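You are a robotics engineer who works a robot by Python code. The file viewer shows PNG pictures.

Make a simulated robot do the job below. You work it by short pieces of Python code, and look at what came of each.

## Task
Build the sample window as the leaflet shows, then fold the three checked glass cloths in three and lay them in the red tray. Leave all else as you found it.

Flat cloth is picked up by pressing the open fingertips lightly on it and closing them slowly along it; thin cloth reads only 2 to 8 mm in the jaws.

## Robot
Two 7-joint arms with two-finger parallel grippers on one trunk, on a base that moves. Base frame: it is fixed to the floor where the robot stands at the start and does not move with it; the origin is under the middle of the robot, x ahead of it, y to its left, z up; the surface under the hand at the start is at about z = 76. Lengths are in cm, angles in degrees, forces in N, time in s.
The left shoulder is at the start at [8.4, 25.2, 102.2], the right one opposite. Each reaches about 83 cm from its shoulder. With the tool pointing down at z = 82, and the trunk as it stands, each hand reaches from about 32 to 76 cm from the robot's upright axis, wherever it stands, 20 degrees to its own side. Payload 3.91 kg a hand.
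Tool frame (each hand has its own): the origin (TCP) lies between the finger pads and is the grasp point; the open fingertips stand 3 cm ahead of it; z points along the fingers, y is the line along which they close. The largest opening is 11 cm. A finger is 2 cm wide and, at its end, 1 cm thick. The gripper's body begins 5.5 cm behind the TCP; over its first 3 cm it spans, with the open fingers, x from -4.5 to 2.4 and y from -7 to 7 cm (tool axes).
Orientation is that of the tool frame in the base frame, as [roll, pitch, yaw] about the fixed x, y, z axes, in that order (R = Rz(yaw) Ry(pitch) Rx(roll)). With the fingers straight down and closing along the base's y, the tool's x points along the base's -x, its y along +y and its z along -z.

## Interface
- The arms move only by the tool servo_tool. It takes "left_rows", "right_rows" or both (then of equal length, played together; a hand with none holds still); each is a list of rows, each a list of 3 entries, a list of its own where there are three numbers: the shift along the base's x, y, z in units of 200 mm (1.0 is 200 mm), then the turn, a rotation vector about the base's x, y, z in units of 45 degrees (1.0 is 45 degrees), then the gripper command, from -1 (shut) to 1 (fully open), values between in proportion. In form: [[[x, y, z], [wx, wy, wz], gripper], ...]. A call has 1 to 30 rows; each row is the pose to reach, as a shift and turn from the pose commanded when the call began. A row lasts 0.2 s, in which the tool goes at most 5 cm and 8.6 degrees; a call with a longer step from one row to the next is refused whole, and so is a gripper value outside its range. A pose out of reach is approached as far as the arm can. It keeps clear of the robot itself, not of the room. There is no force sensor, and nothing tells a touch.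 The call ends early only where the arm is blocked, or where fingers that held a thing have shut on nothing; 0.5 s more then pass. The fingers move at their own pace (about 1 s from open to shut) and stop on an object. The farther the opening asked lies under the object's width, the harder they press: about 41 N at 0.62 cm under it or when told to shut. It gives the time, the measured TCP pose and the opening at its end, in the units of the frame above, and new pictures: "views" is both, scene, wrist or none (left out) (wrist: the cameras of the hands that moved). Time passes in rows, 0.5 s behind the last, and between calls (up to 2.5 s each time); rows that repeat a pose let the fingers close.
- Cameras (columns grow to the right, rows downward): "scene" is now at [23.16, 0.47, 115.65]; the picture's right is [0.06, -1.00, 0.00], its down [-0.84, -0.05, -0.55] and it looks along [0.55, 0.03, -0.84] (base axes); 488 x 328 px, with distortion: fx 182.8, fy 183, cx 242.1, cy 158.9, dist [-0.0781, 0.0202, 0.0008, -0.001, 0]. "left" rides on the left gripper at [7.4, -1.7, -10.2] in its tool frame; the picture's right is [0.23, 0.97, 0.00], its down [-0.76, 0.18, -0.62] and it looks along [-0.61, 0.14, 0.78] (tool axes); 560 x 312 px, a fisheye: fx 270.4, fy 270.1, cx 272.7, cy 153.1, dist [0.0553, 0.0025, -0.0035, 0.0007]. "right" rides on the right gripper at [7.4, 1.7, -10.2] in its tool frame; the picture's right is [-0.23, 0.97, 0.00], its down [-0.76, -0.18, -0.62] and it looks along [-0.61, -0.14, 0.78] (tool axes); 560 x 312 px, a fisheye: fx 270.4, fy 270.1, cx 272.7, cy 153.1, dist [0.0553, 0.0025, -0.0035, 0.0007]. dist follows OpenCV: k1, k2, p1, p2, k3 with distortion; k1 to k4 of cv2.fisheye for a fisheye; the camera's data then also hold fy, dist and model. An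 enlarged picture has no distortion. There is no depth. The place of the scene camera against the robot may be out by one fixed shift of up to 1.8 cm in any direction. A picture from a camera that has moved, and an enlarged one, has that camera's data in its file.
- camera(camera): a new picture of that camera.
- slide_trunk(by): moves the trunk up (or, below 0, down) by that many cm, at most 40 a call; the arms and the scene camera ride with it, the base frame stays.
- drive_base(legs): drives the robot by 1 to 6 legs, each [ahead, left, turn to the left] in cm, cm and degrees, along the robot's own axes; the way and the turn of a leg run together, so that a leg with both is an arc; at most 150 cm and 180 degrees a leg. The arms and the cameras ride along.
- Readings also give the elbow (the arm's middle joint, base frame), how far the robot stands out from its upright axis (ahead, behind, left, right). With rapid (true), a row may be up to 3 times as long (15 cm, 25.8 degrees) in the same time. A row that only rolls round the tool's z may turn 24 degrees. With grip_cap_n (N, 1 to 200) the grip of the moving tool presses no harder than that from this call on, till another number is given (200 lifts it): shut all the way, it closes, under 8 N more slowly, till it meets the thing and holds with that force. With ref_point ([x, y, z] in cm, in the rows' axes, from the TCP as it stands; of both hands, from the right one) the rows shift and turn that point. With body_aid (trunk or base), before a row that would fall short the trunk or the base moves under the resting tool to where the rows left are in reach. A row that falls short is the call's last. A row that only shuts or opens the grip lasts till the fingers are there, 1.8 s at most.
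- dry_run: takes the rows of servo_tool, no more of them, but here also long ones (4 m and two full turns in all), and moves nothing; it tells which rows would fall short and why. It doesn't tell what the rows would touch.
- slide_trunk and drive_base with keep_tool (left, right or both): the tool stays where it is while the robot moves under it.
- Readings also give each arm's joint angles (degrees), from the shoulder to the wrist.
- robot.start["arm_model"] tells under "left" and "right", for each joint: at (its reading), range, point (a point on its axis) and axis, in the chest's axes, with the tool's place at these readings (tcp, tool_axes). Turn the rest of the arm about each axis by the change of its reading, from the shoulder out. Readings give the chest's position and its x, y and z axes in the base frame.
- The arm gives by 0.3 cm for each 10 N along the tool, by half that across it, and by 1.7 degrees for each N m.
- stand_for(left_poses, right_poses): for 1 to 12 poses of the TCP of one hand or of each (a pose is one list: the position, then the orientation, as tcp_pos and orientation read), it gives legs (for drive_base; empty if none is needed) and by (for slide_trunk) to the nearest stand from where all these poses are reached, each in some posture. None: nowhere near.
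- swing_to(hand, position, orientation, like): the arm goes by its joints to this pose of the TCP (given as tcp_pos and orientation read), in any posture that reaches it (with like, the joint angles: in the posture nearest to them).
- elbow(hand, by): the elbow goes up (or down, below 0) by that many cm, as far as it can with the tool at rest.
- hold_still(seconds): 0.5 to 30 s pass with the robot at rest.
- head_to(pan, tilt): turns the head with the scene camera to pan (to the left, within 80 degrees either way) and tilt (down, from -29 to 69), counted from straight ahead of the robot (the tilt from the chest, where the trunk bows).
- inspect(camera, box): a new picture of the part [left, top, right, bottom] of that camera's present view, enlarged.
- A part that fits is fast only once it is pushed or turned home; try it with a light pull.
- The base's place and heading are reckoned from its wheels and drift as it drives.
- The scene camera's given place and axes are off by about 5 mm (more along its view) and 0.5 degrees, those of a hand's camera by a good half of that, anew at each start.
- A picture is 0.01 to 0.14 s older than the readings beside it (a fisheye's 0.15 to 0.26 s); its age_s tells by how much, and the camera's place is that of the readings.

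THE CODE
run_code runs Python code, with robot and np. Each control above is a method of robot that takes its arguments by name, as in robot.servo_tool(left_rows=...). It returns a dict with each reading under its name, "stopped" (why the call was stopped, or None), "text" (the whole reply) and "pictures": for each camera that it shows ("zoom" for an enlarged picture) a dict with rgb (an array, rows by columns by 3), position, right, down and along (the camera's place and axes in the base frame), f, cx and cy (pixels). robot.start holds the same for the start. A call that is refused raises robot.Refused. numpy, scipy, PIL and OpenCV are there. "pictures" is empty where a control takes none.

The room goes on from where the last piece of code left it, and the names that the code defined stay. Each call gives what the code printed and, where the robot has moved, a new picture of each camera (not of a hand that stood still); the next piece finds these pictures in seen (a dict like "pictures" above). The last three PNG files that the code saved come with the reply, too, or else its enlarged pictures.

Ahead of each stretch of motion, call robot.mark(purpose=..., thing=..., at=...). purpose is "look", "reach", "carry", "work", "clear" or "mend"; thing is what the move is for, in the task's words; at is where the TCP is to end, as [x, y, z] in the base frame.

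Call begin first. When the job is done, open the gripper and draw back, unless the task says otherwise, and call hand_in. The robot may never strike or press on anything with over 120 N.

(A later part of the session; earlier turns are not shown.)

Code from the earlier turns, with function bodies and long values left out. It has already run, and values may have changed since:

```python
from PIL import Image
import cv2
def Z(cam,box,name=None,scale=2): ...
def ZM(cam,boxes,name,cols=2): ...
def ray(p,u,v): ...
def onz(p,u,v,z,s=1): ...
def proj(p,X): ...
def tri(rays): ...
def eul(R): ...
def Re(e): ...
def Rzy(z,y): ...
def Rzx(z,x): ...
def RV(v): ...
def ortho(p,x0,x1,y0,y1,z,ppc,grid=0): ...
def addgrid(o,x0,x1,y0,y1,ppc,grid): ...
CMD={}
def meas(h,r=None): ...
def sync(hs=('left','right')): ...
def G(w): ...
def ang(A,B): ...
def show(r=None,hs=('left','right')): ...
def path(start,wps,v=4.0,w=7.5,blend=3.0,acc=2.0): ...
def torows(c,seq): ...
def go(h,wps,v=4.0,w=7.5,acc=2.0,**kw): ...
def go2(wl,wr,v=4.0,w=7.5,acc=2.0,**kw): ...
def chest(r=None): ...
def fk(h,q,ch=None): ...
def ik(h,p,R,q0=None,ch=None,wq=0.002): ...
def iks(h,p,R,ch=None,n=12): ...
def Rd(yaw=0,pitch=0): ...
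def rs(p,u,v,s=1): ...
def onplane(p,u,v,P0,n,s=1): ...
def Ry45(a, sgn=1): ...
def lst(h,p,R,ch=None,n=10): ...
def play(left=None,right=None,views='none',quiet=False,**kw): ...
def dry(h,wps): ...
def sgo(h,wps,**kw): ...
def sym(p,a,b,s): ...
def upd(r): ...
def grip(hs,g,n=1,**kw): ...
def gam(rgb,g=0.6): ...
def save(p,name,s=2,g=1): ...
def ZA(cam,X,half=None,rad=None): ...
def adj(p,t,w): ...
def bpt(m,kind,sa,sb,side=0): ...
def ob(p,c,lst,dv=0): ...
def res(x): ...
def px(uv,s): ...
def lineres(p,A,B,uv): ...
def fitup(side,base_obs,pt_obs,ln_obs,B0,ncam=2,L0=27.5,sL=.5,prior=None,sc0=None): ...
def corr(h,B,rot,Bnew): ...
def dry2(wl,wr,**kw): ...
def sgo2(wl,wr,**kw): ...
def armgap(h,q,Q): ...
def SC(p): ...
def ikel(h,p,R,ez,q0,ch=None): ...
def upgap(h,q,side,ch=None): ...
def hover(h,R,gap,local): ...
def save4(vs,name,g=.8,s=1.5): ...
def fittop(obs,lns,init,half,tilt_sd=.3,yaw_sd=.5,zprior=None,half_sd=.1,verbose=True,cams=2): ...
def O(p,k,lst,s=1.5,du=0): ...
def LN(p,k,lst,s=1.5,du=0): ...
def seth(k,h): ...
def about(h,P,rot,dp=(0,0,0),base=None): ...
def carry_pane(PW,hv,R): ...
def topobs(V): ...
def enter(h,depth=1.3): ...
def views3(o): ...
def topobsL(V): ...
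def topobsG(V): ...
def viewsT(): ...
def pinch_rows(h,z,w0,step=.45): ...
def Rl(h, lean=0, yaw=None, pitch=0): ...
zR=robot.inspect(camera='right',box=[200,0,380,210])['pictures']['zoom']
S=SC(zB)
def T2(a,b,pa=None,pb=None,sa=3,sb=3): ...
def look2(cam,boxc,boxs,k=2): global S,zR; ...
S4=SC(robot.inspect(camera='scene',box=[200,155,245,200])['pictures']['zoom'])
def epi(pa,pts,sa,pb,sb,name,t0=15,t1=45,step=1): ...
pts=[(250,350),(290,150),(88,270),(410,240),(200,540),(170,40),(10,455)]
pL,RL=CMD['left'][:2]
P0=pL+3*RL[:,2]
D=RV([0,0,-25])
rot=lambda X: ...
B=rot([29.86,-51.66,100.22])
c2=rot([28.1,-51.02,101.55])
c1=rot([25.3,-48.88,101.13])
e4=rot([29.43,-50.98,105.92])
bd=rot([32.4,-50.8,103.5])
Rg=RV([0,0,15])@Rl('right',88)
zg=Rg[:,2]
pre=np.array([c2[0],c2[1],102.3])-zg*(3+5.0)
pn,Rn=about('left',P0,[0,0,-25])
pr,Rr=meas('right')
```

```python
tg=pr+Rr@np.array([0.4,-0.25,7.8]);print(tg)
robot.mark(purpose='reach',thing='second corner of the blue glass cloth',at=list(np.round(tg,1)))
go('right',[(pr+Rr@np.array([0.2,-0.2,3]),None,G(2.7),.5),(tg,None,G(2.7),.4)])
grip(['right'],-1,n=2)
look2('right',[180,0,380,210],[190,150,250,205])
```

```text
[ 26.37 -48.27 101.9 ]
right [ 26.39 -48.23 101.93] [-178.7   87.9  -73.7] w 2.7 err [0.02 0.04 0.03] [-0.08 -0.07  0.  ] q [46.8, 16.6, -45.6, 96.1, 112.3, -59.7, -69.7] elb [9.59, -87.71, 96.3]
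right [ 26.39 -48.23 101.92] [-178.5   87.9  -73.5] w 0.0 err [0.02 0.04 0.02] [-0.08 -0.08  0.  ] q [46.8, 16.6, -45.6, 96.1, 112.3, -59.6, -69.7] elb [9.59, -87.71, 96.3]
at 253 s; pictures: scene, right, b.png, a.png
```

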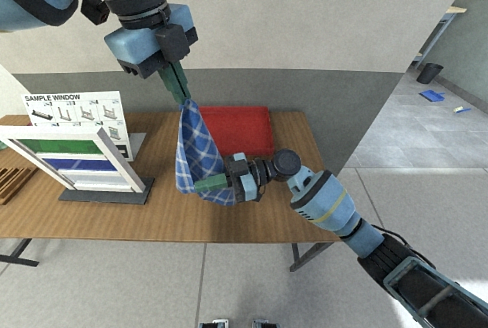

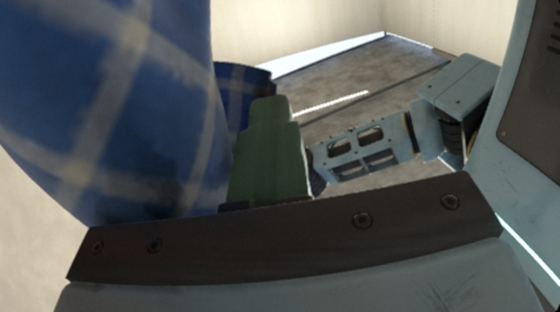

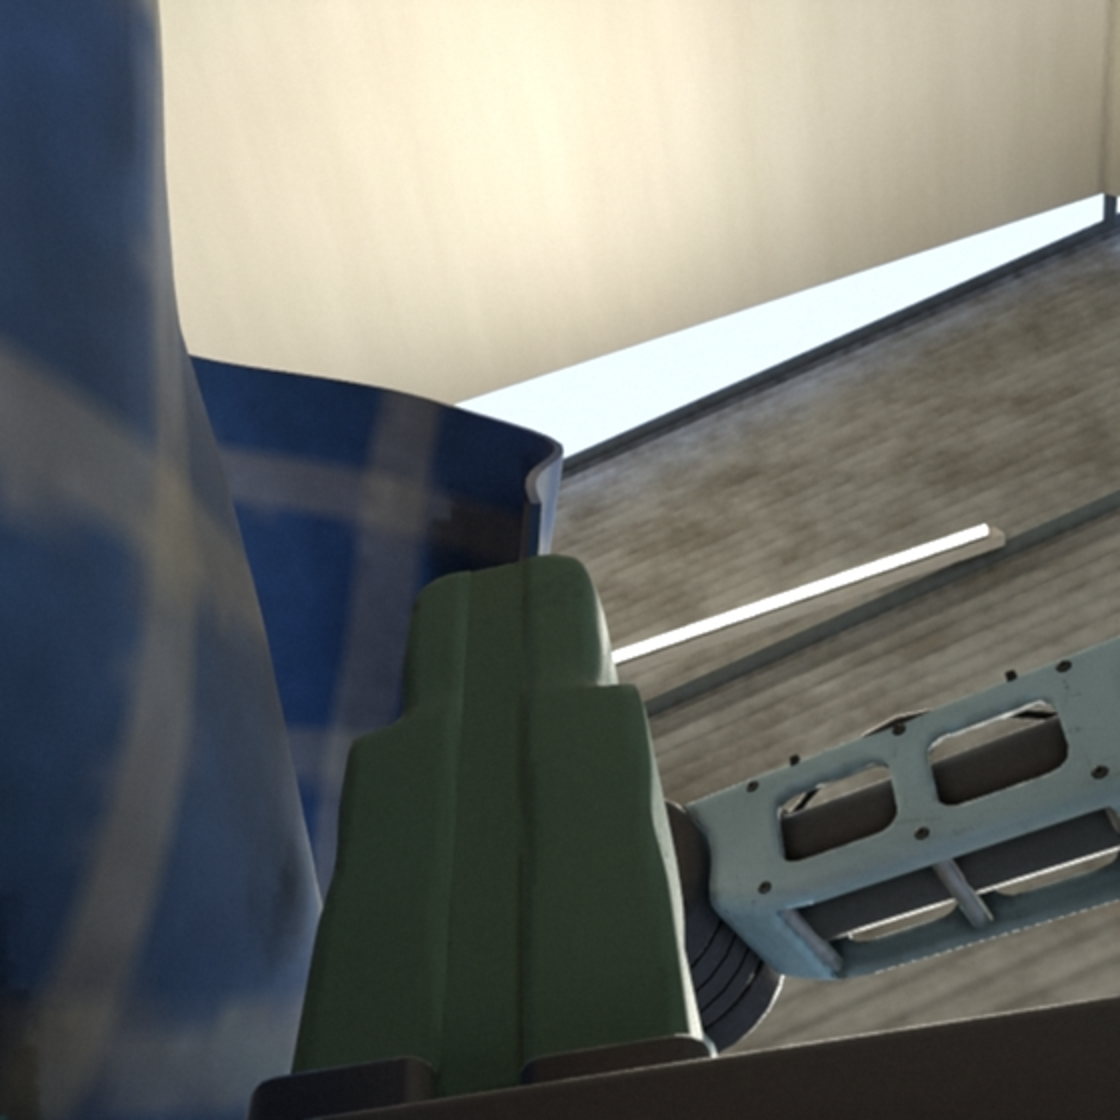

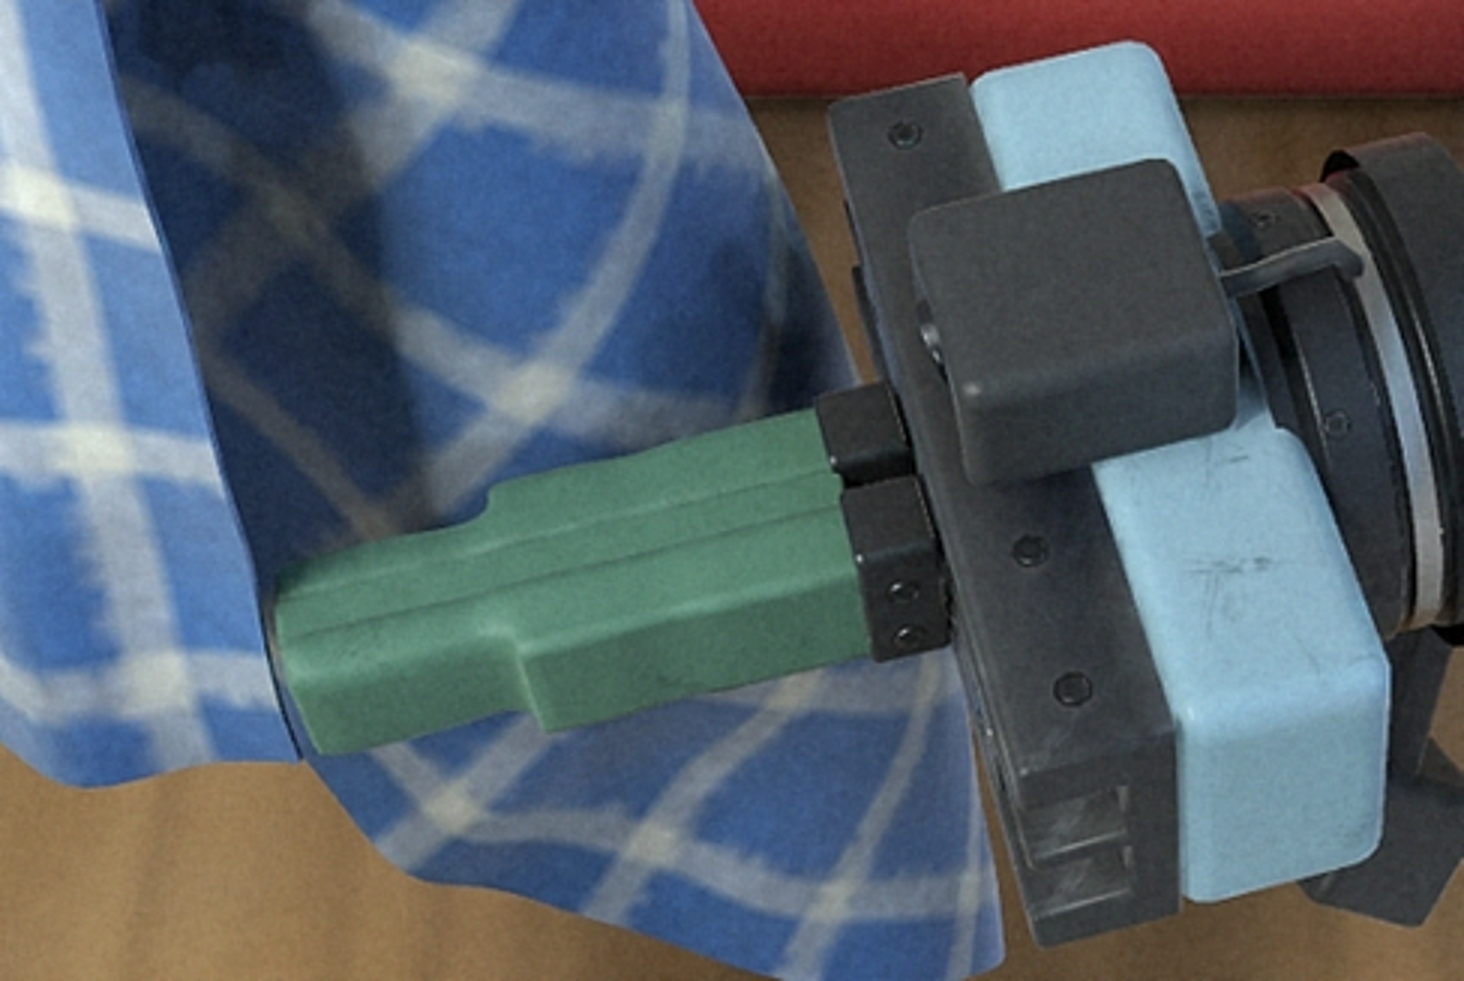

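```python
pr,Rr=meas('right')
for n,a,b in [('B',(531,497),(300,760)),('bd',(175,520),(460,812)),('bd',(175,520),(540,400)),('bd',(175,520),(655,845))]:
    X,e=T2(a,b,zR,S,2,3);print(n,X,e,'tool',np.round(Rr.T@(X-pr),2))
for a in [(320,900),(230,500),(165,200)]:
    o,d=rs(zR,*a,2);print(a,[np.round(Rr.T@(o+d*t-pr),1).tolist() for t in (8,10,12,14)])
S=SC(robot.inspect(camera='scene',box=[165,95,290,230])['pictures']['zoom']);save(S,'a.png',3)
pr_=robot.camera(camera='right')['pictures']['right'];save(pr_,'b.png',2,0.6)
```

```text
B [ 24.95 -44.8  100.45] [0.06, 0.06] tool [1.34 0.51 3.74]
bd [ 27.23 -46.73  98.04] [1.64, 1.64] tool [ 3.84 -1.19  1.38]
bd [ 29.82 -47.01  99.62] [1.38, 1.38] tool [ 2.3  -3.62  0.38]
bd [ 27.03 -49.44  97.2 ] [1.55, 1.55] tool [ 4.76 -0.3  -1.16]
(320, 900) [[2.5, -0.7, -4.3], [1.3, -1.3, -2.9], [0.1, -1.9, -1.4], [-1.1, -2.5, 0.1]]
(230, 500) [[4.6, -0.7, -3.1], [4.0, -1.3, -1.3], [3.3, -1.9, 0.5], [2.6, -2.5, 2.2]]
(165, 200) [[6.2, -0.5, -2.7], [5.9, -1.1, -0.8], [5.6, -1.7, 1.1], [5.3, -2.2, 3.0]]
at 256 s; pictures: a.png, b.png
```

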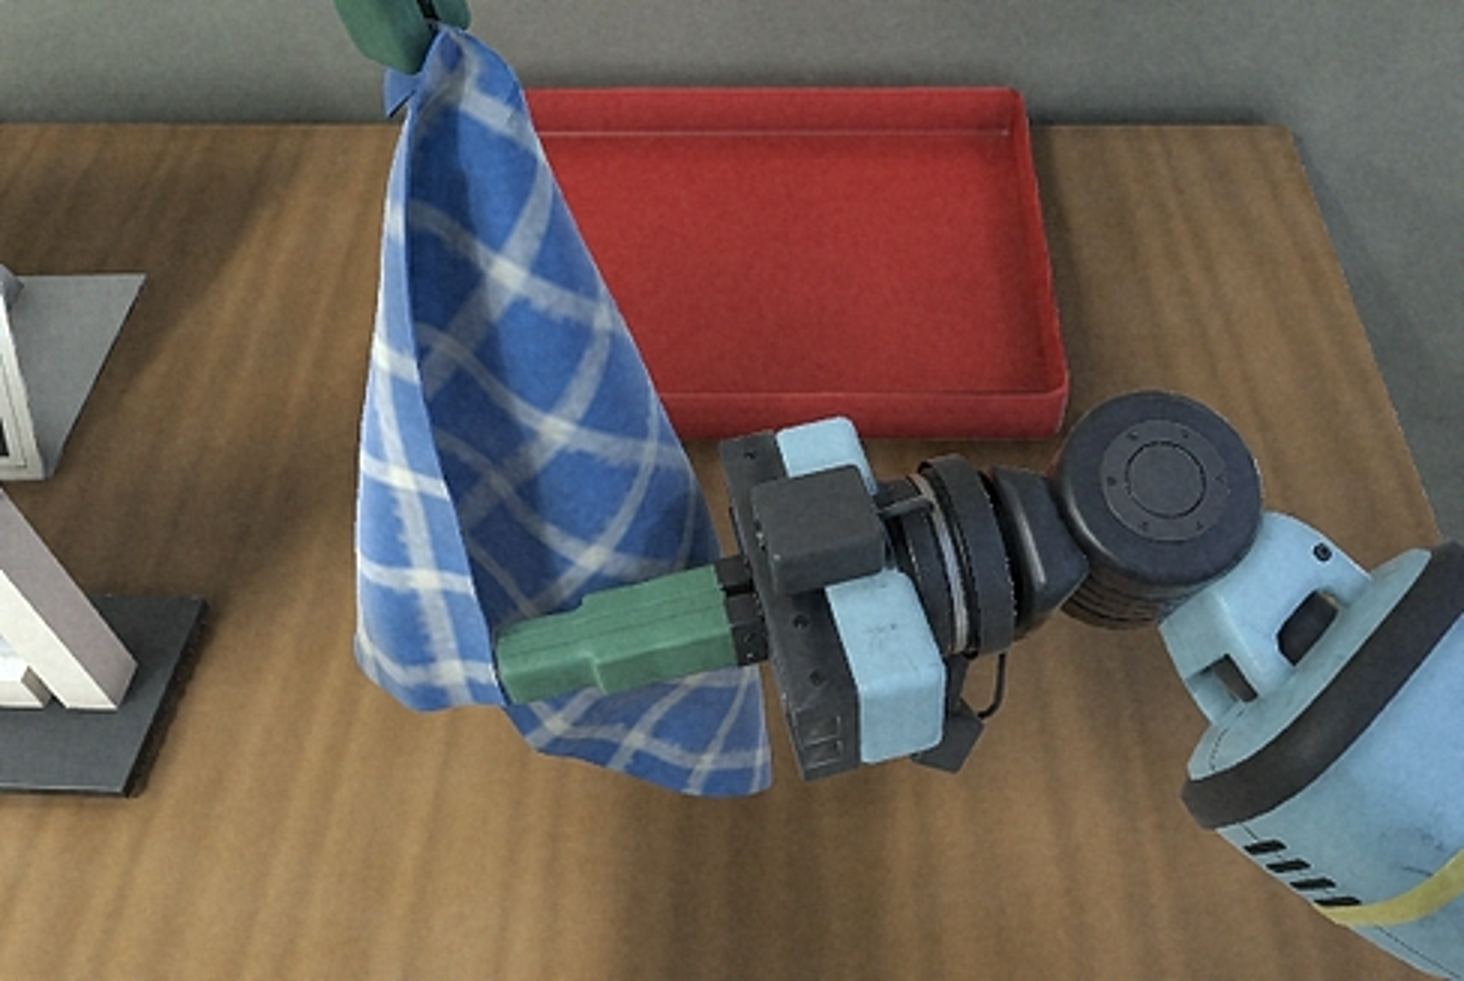

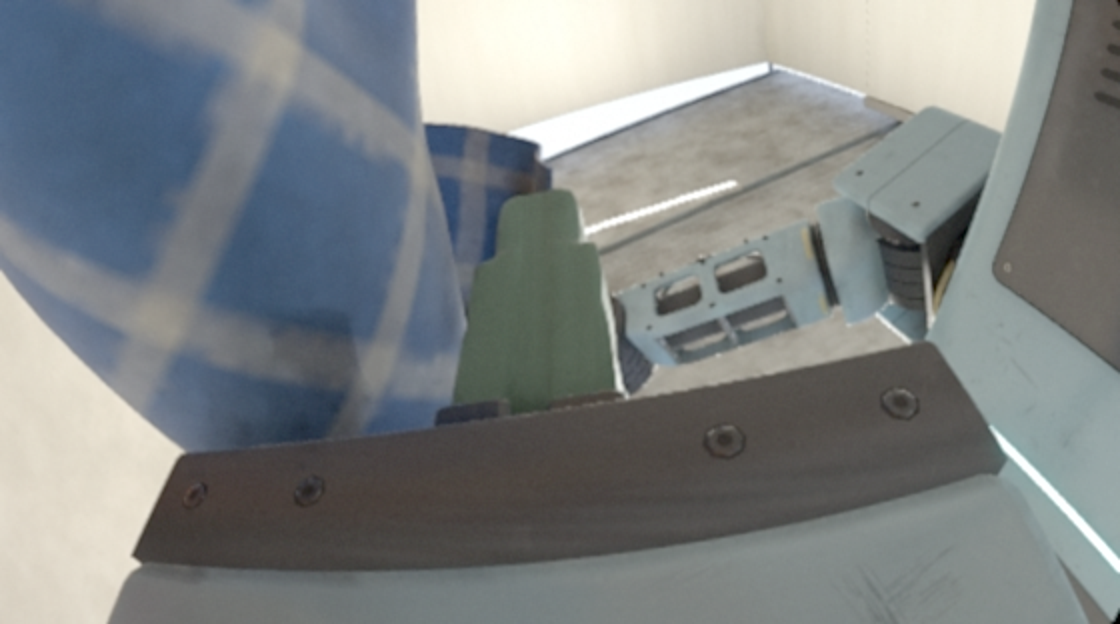

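```python
p0,R0=CMD['right'][:2]
robot.mark(purpose='mend',thing='second corner of the blue glass cloth',at=list(np.round(p0+R0@np.array([0,.5,0]),1)))
play(right=[(p0+R0@np.array([0,.3,0]),R0,G(1.2)),(p0+R0@np.array([0,.55,0]),R0,G(2.1)),(p0+R0@np.array([0,.55,0]),R0,G(2.1))])
look2('right',[200,20,340,160],[180,155,240,205])
```

```text
right [ 25.87 -48.39 101.95] [-178.2   87.9  -73.3] w 2.09 err [0.03 0.02 0.05] [-0.08 -0.09 -0.1 ] q [46.2, 17.1, -45.6, 97.3, 112.0, -59.2, -69.2] elb [9.3, -88.01, 96.19]
at 257 s; pictures: scene, right, b.png, a.png
```

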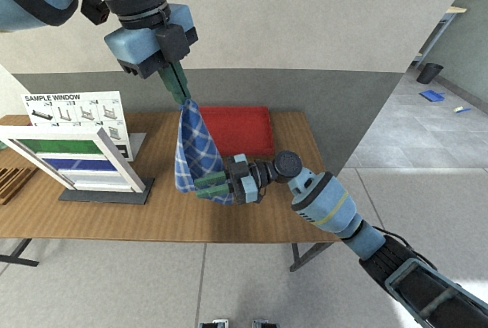

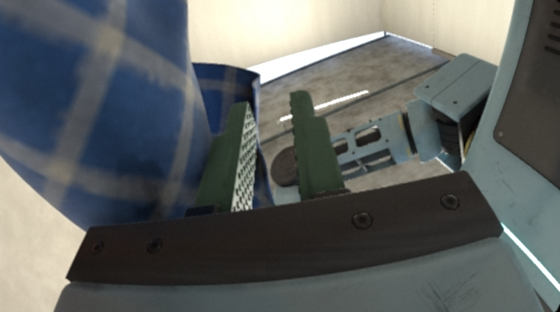

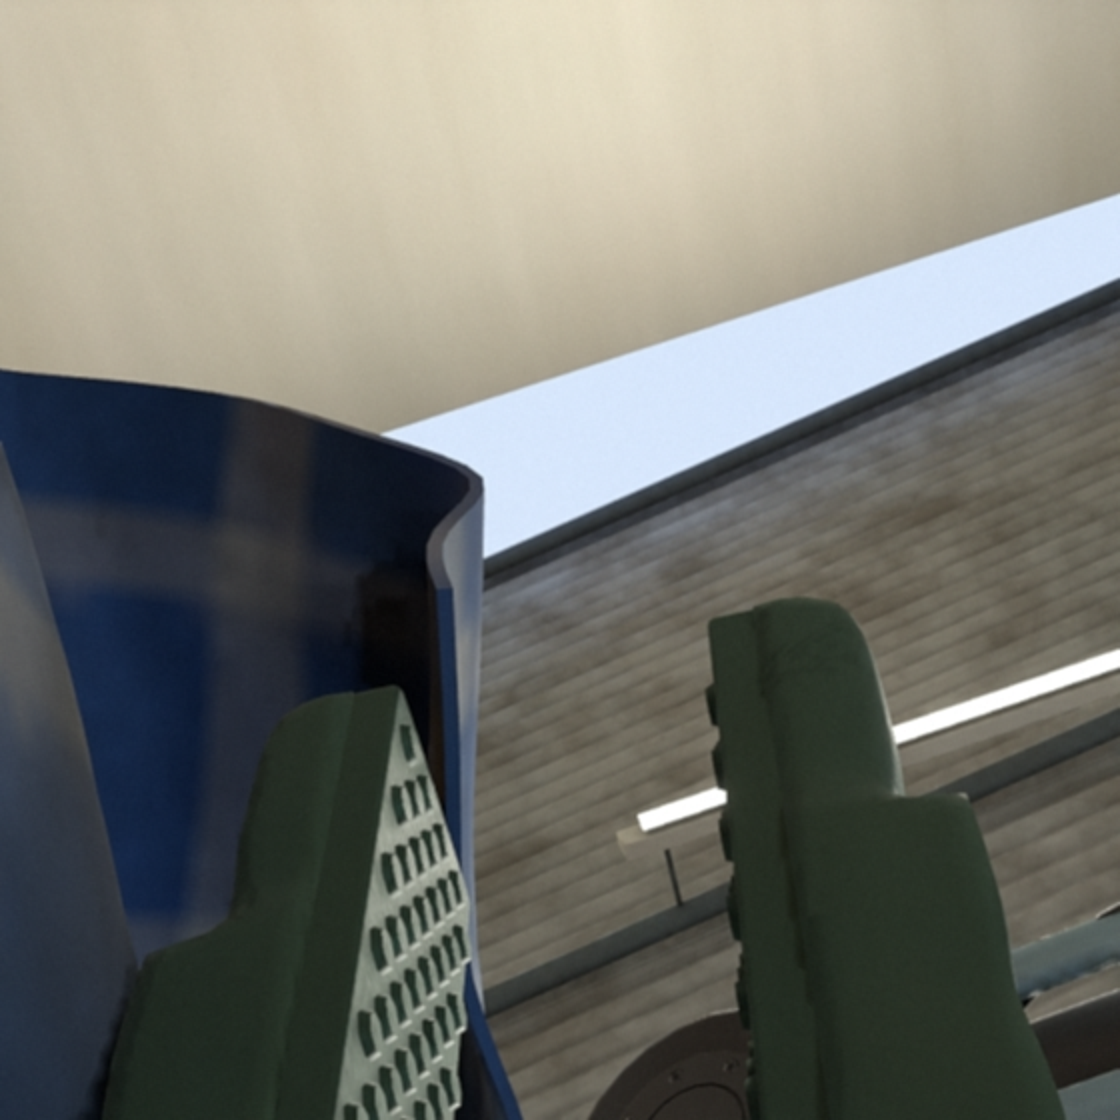

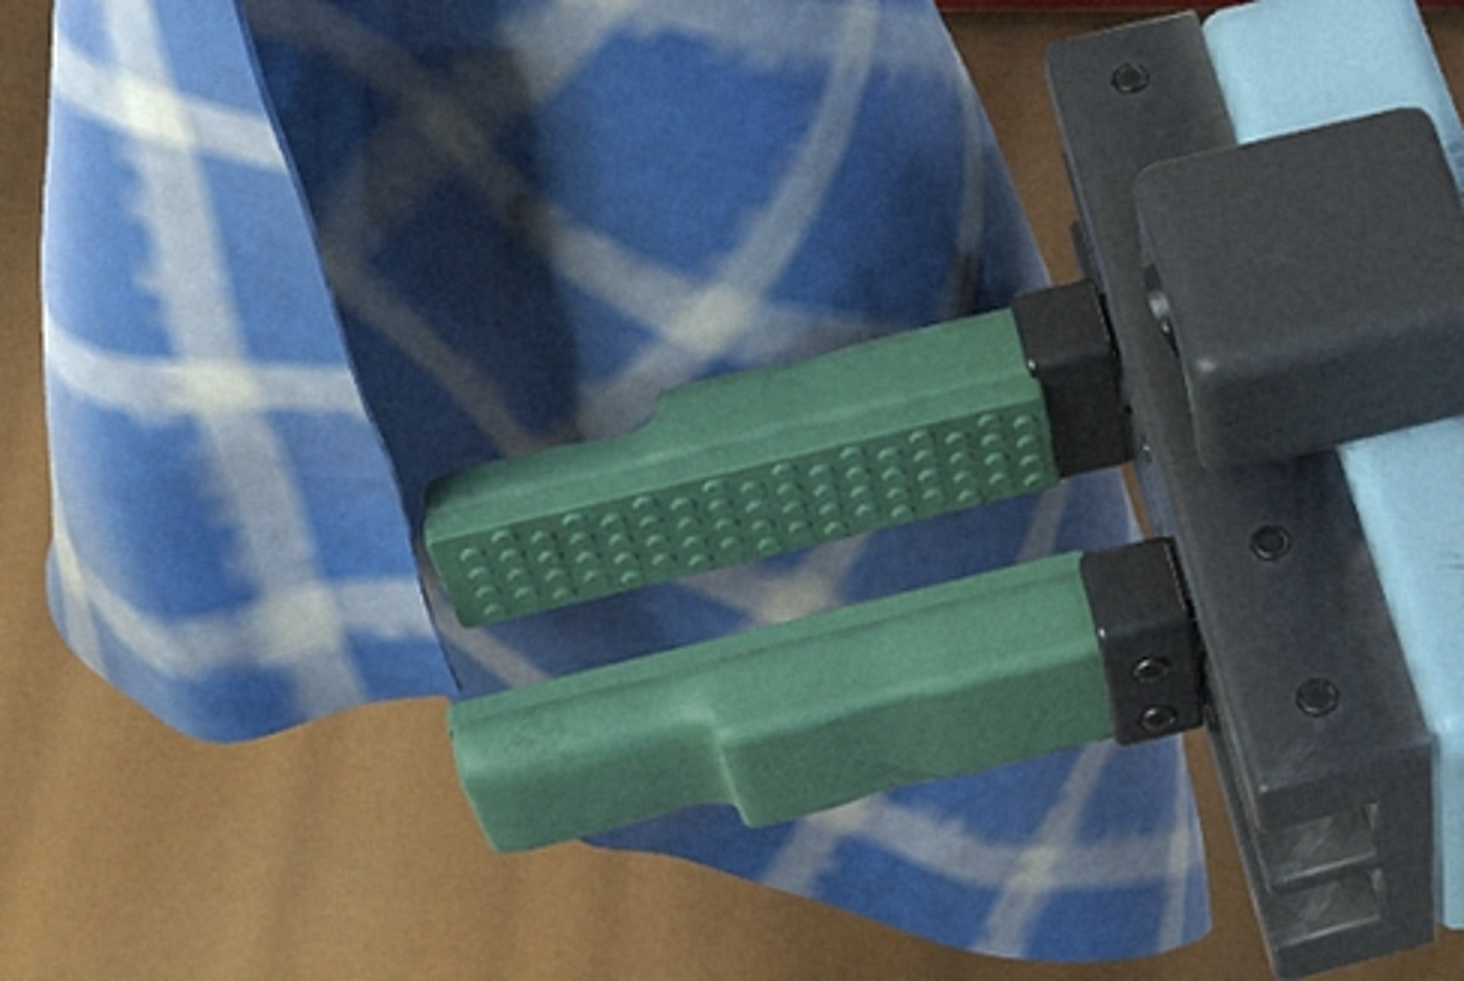

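```python
pr,Rr=meas('right')
def curve3(pa,A,sa,pb,Bp,sb):
    Bp=np.array(Bp,float);dense=np.concatenate([np.linspace(Bp[i],Bp[i+1],40) for i in range(len(Bp)-1)])
    rb=[rs(pb,u,v,sb) for u,v in dense];out=[]
    for a in A:
        ra=rs(pa,*a,sa);best=min((tri([ra,r]) for r in rb),key=lambda t:t[1][0]);out.append(best)
    return out
for X,e in curve3(zR,[(445,590),(452,700),(458,800),(478,1000),(515,1110)],2,S,[(470,720),(462,690),(415,560),(385,440),(330,280),(270,110),(235,0)],3):
    print(X,e,np.round(Rr.T@(X-pr),2))
for n,a,b in [('far tip low',(398,687),(467,625)),('far tip up',(470,910),(428,538)),('near tip low',(710,622),(500,850)),('c2',(470,640),(295,620))]:
    X,e=T2(a,b,zR,S,2,3);print(n,X,e,'tool',np.round(Rr.T@(X-pr),2))
```

```text
[ 25.71 -44.69 100.54] [0.01, 0.01] [ 1.27 -0.79  3.67]
[ 25.9  -44.6  101.46] [0.0, 0.0] [ 0.36 -1.    3.67]
[ 26.07 -44.53 102.34] [0.0, 0.0] [-0.52 -1.19  3.66]
[ 26.41 -44.52 104.23] [0.0, 0.0] [-2.41 -1.52  3.52]
[ 26.39 -44.58 105.42] [0.01, 0.01] [-3.6  -1.49  3.42]
far tip low [ 26.2  -44.87 101.05] [0.1, 0.1] tool [ 0.78 -1.22  3.35]
far tip up [ 26.16 -44.82 103.11] [0.12, 0.12] tool [-1.28 -1.2   3.33]
near tip low [ 23.59 -45.64 100.83] [0.44, 0.44] tool [1.   1.49 3.28]
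c2 [ 25.58 -42.97 101.78] [0.12, 0.12] tool [-0.02 -1.11  5.32]
at 257 s; pictures: none, as the robot has not moved
```

```python
p0,R0=CMD['right'][:2]
Pt=p0+R0@np.array([0,-1.05,3.3])
p1,R1=about('right',Pt,[0,0,-25],dp=R0@np.array([0.2,0,-1.0]))
p1=p1+R1@np.array([0,.3,0])
robot.mark(purpose='mend',thing='second corner of the blue glass cloth',at=list(np.round(p1,1)))
sgo('right',[(p1,R1,G(2.7),.7)])
look2('right',[200,20,340,160],[180,155,240,205])
```

```text
right [ 24.34 -48.88 101.77] [-179.6   88.3  -99.8] w 2.7 err [-0.02  0.06  0.03] [ 0.29 -0.06 -0.2 ] q [36.1, 24.6, -49.2, 117.0, 81.8, -30.1, -44.4] elb [3.81, -91.89, 94.41]
at 259 s; pictures: scene, right, b.png, a.png
```

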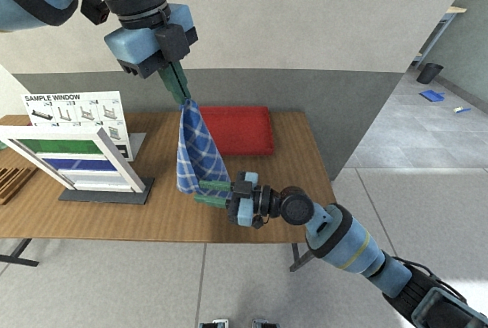

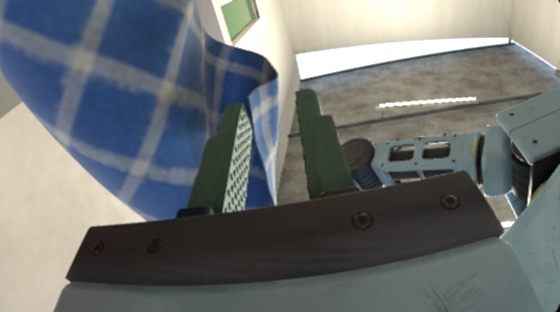

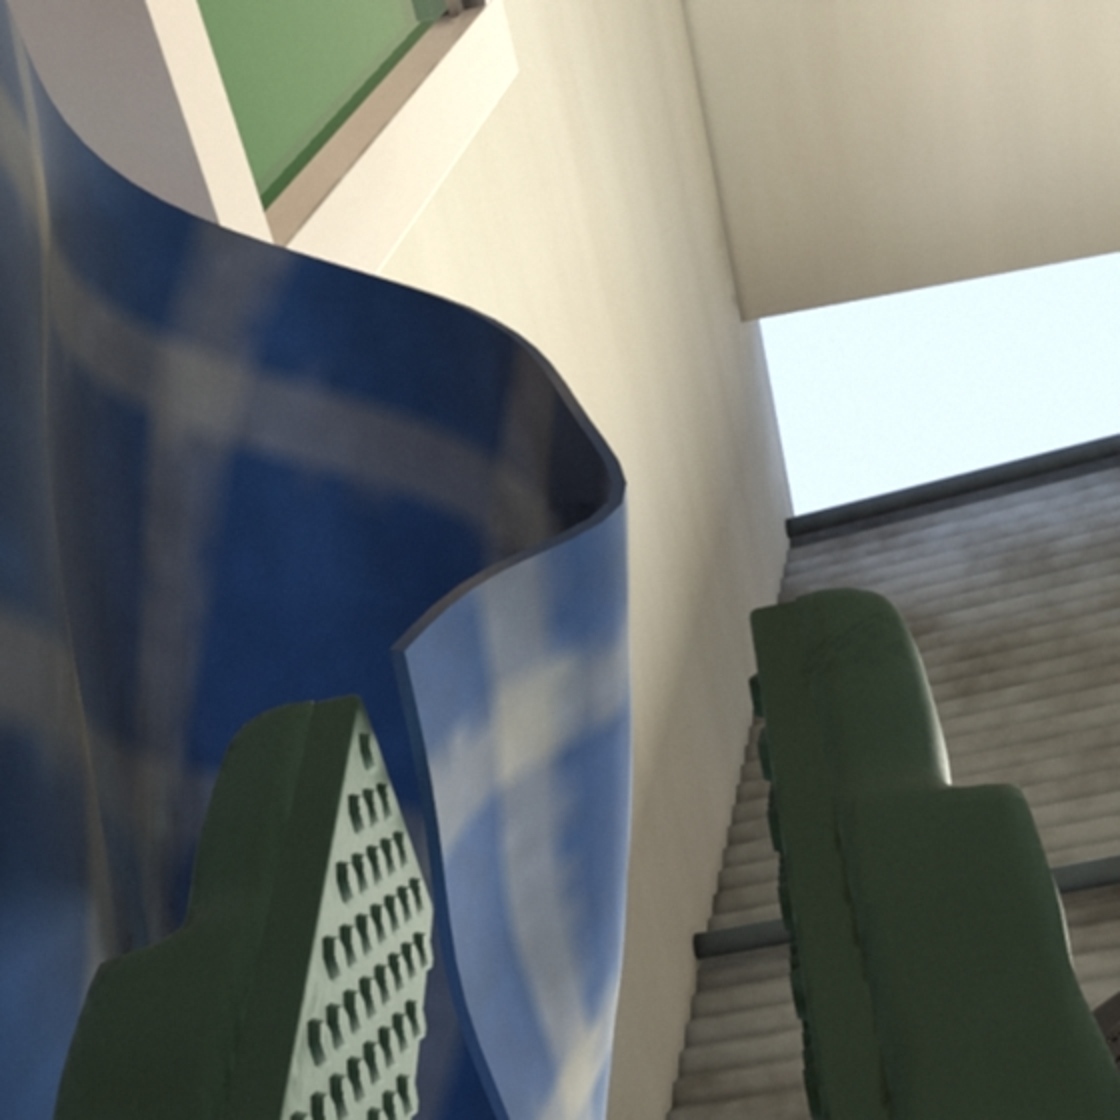

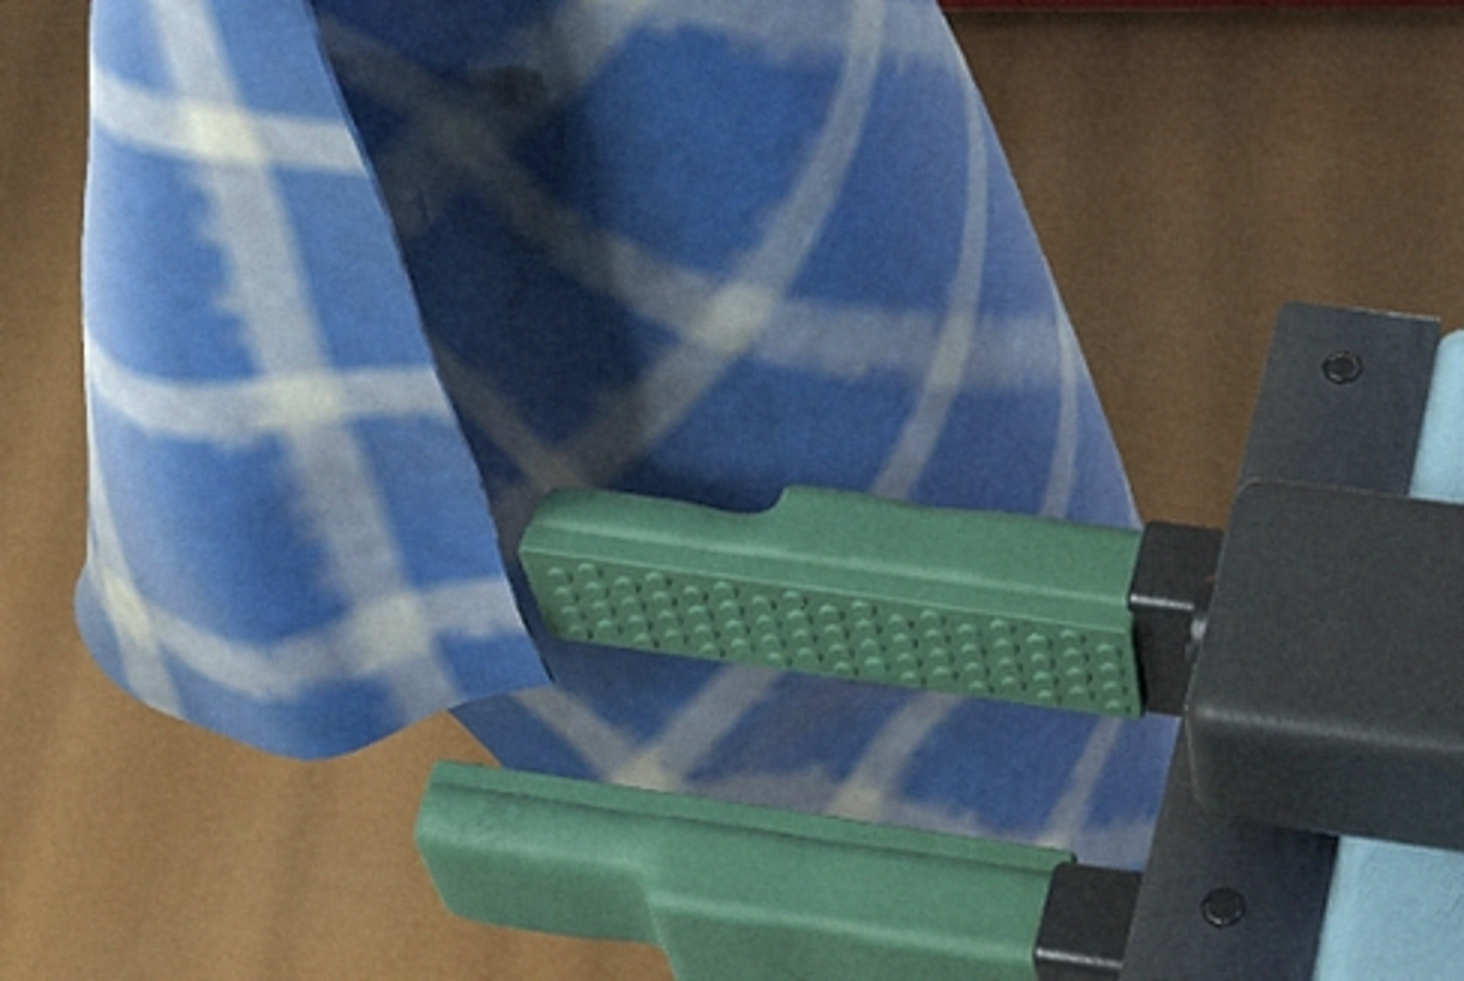

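```python
p0,R0=CMD['right'][:2]
p1=p0+R0@np.array([0,-0.6,-3.4])
robot.mark(purpose='mend',thing='second corner of the blue glass cloth',at=list(np.round(p1,1)))
go('right',[(p1,None,None,.5)])
look2('right',[200,20,340,160],[185,155,245,205])
```

```text
right [ 24.38 -52.31 101.84] [-179.1   88.2  -99.2] w 2.7 err [ 0.02  0.08 -0.01] [ 0.19 -0.06 -0.1 ] q [34.4, 29.6, -46.0, 119.1, 89.3, -31.2, -49.5] elb [2.59, -94.7, 95.21]
at 261 s; pictures: scene, right, b.png, a.png
```

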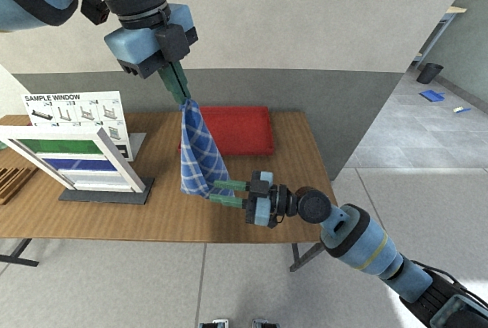

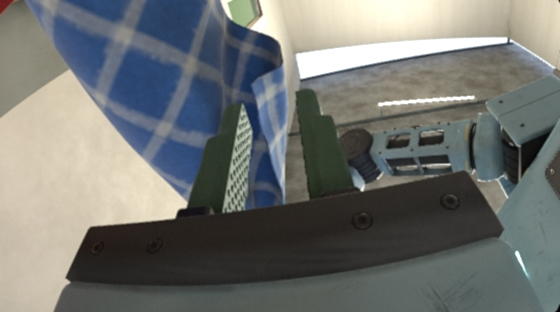

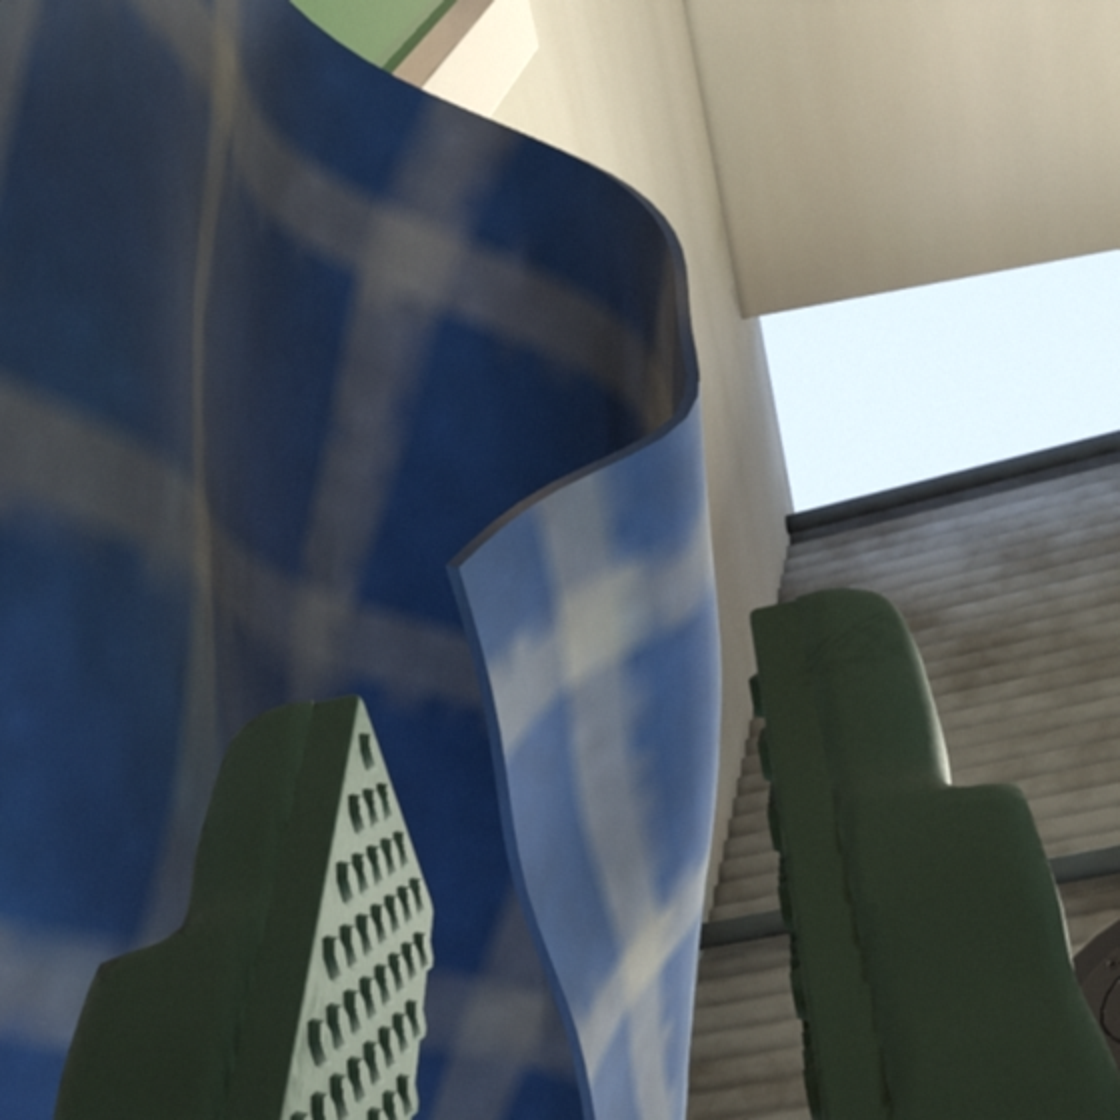

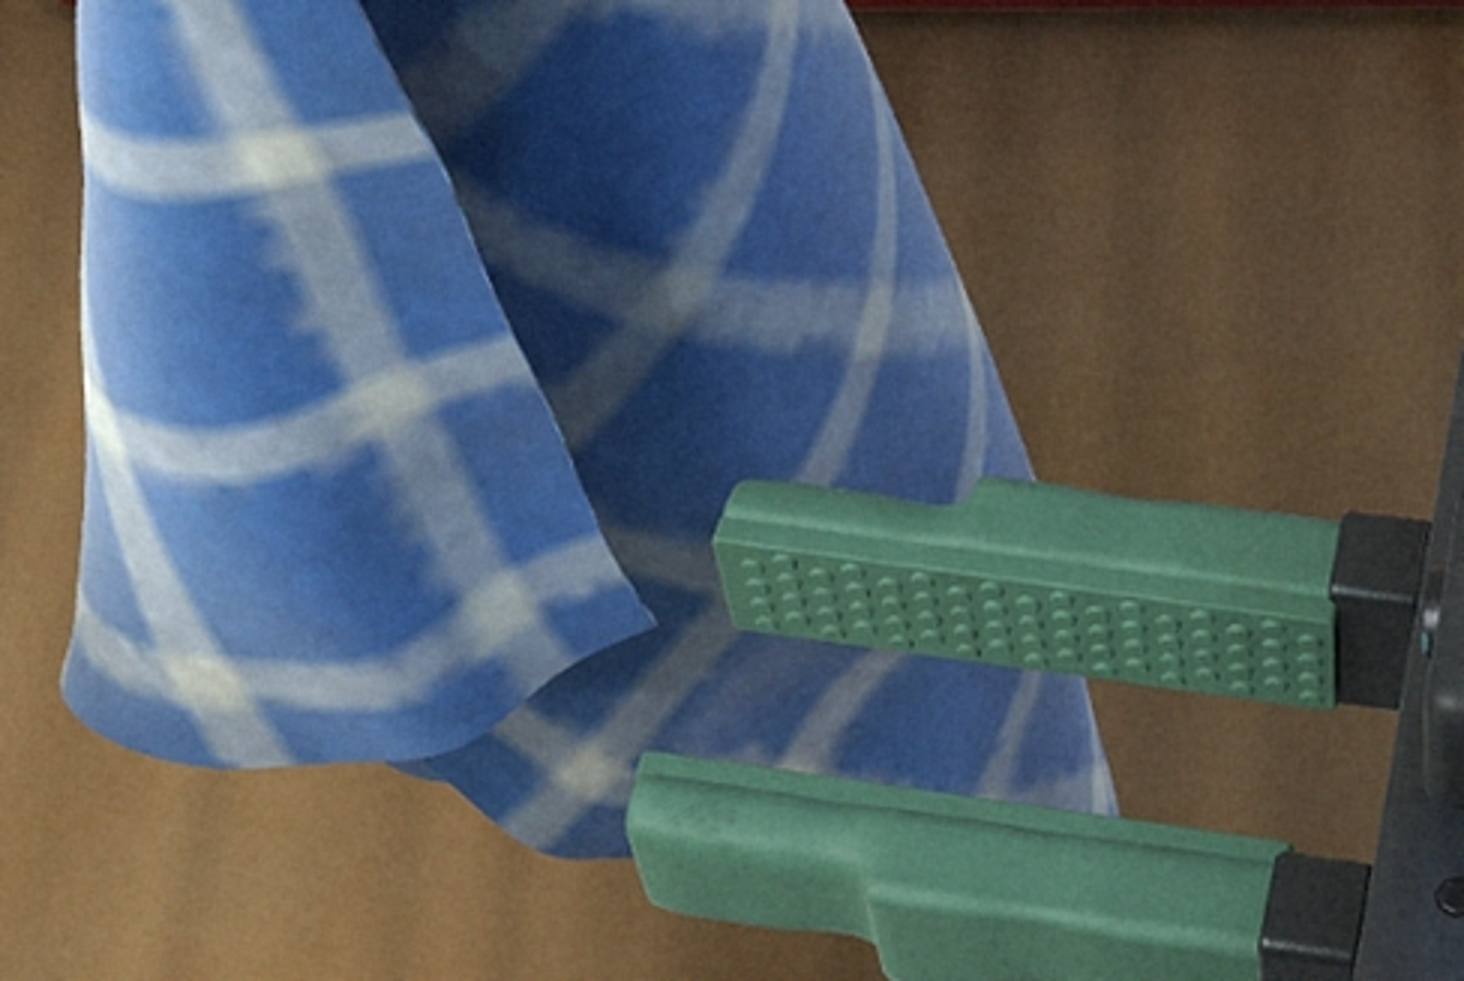

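```python
pr,Rr=meas('right')
for X,e in curve3(zR,[(452,570),(490,700),(520,880),(575,1040)],2,S,[(665,640),(655,622),(600,530),(565,440),(510,335),(445,175),(360,0)],3):
    print(X,e,np.round(Rr.T@(X-pr),2))
for n,a,b in [('far tip low',(358,697),(738,628)),('far tip up',(433,910),(714,540)),('near tip low',(752,612),(660,850)),('c2',(600,625),(500,605)),('c4',(645,960),(392,400)),('c1',(705,520),(208,690)),('bd',(205,530),(700,625)),('bd',(225,130),(583,775)),('bd',(200,1010),(690,290))]:
    X,e=T2(a,b,zR,S,2,3);print(n,X,e,'tool',np.round(Rr.T@(X-pr),2))
```

```text
[ 25.99 -48.44 100.61] [0.14, 0.14] [ 1.1  -0.91  4.13]
[ 25.84 -48.5  101.63] [0.0, 0.0] [ 0.08 -0.76  4.01]
[ 26.22 -47.96 103.68] [0.0, 0.0] [-1.98 -1.05  4.55]
[ 26.21 -47.78 105.63] [0.0, 0.0] [-3.93 -1.01  4.66]
far tip low [ 26.32 -49.51 100.87] [0.17, 0.17] tool [ 0.88 -1.42  3.13]
far tip up [ 26.32 -49.45 102.85] [0.16, 0.16] tool [-1.11 -1.41  3.13]
near tip low [ 23.32 -48.85 100.9 ] [0.23, 0.23] tool [0.84 1.65 3.25]
c2 [ 25.51 -46.66 102.08] [0.21, 0.21] tool [-0.43 -0.12  5.75]
c4 [ 25.93 -46.08 106.  ] [0.09, 0.09] tool [-4.36 -0.44  6.27]
c1 [ 24.68 -43.52 102.3 ] [0.21, 0.21] tool [-0.74  1.25  8.69]
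bd [ 27.26 -48.85  99.6 ] [0.28, 0.28] tool [ 2.12 -2.22  3.98]
bd [ 26.65 -47.1   97.18] [0.47, 0.47] tool [ 4.49 -1.32  5.67]
bd [ 29.1  -48.98 104.03] [0.07, 0.07] tool [-2.31 -4.06  4.04]
at 261 s; pictures: none, as the robot has not moved
```

```python
p0,R0=CMD['right'][:2]
pa=p0+R0@np.array([-.8,-.25,0.1]);pb=p0+R0@np.array([-.8,-.25,3.6])
robot.mark(purpose='reach',thing='second corner of the blue glass cloth',at=list(np.round(pb,1)))
play(right=[(pa,R0,G(3.2))]+[(pa+(pb-pa)*k,R0,G(3.2)) for k in (.1,.35,.65,.9,1)])
look2('right',[200,20,340,160],[185,155,245,205])
```

```text
right [ 25.28 -48.83 102.48] [-179.    88.3  -99.2] w 3.19 err [ 0.05  0.04 -0.05] [ 0.29 -0.08 -0.2 ] q [37.8, 24.1, -48.8, 116.1, 82.3, -30.8, -43.5] elb [4.6, -91.7, 94.69]
at 264 s; pictures: scene, right, b.png, a.png
```

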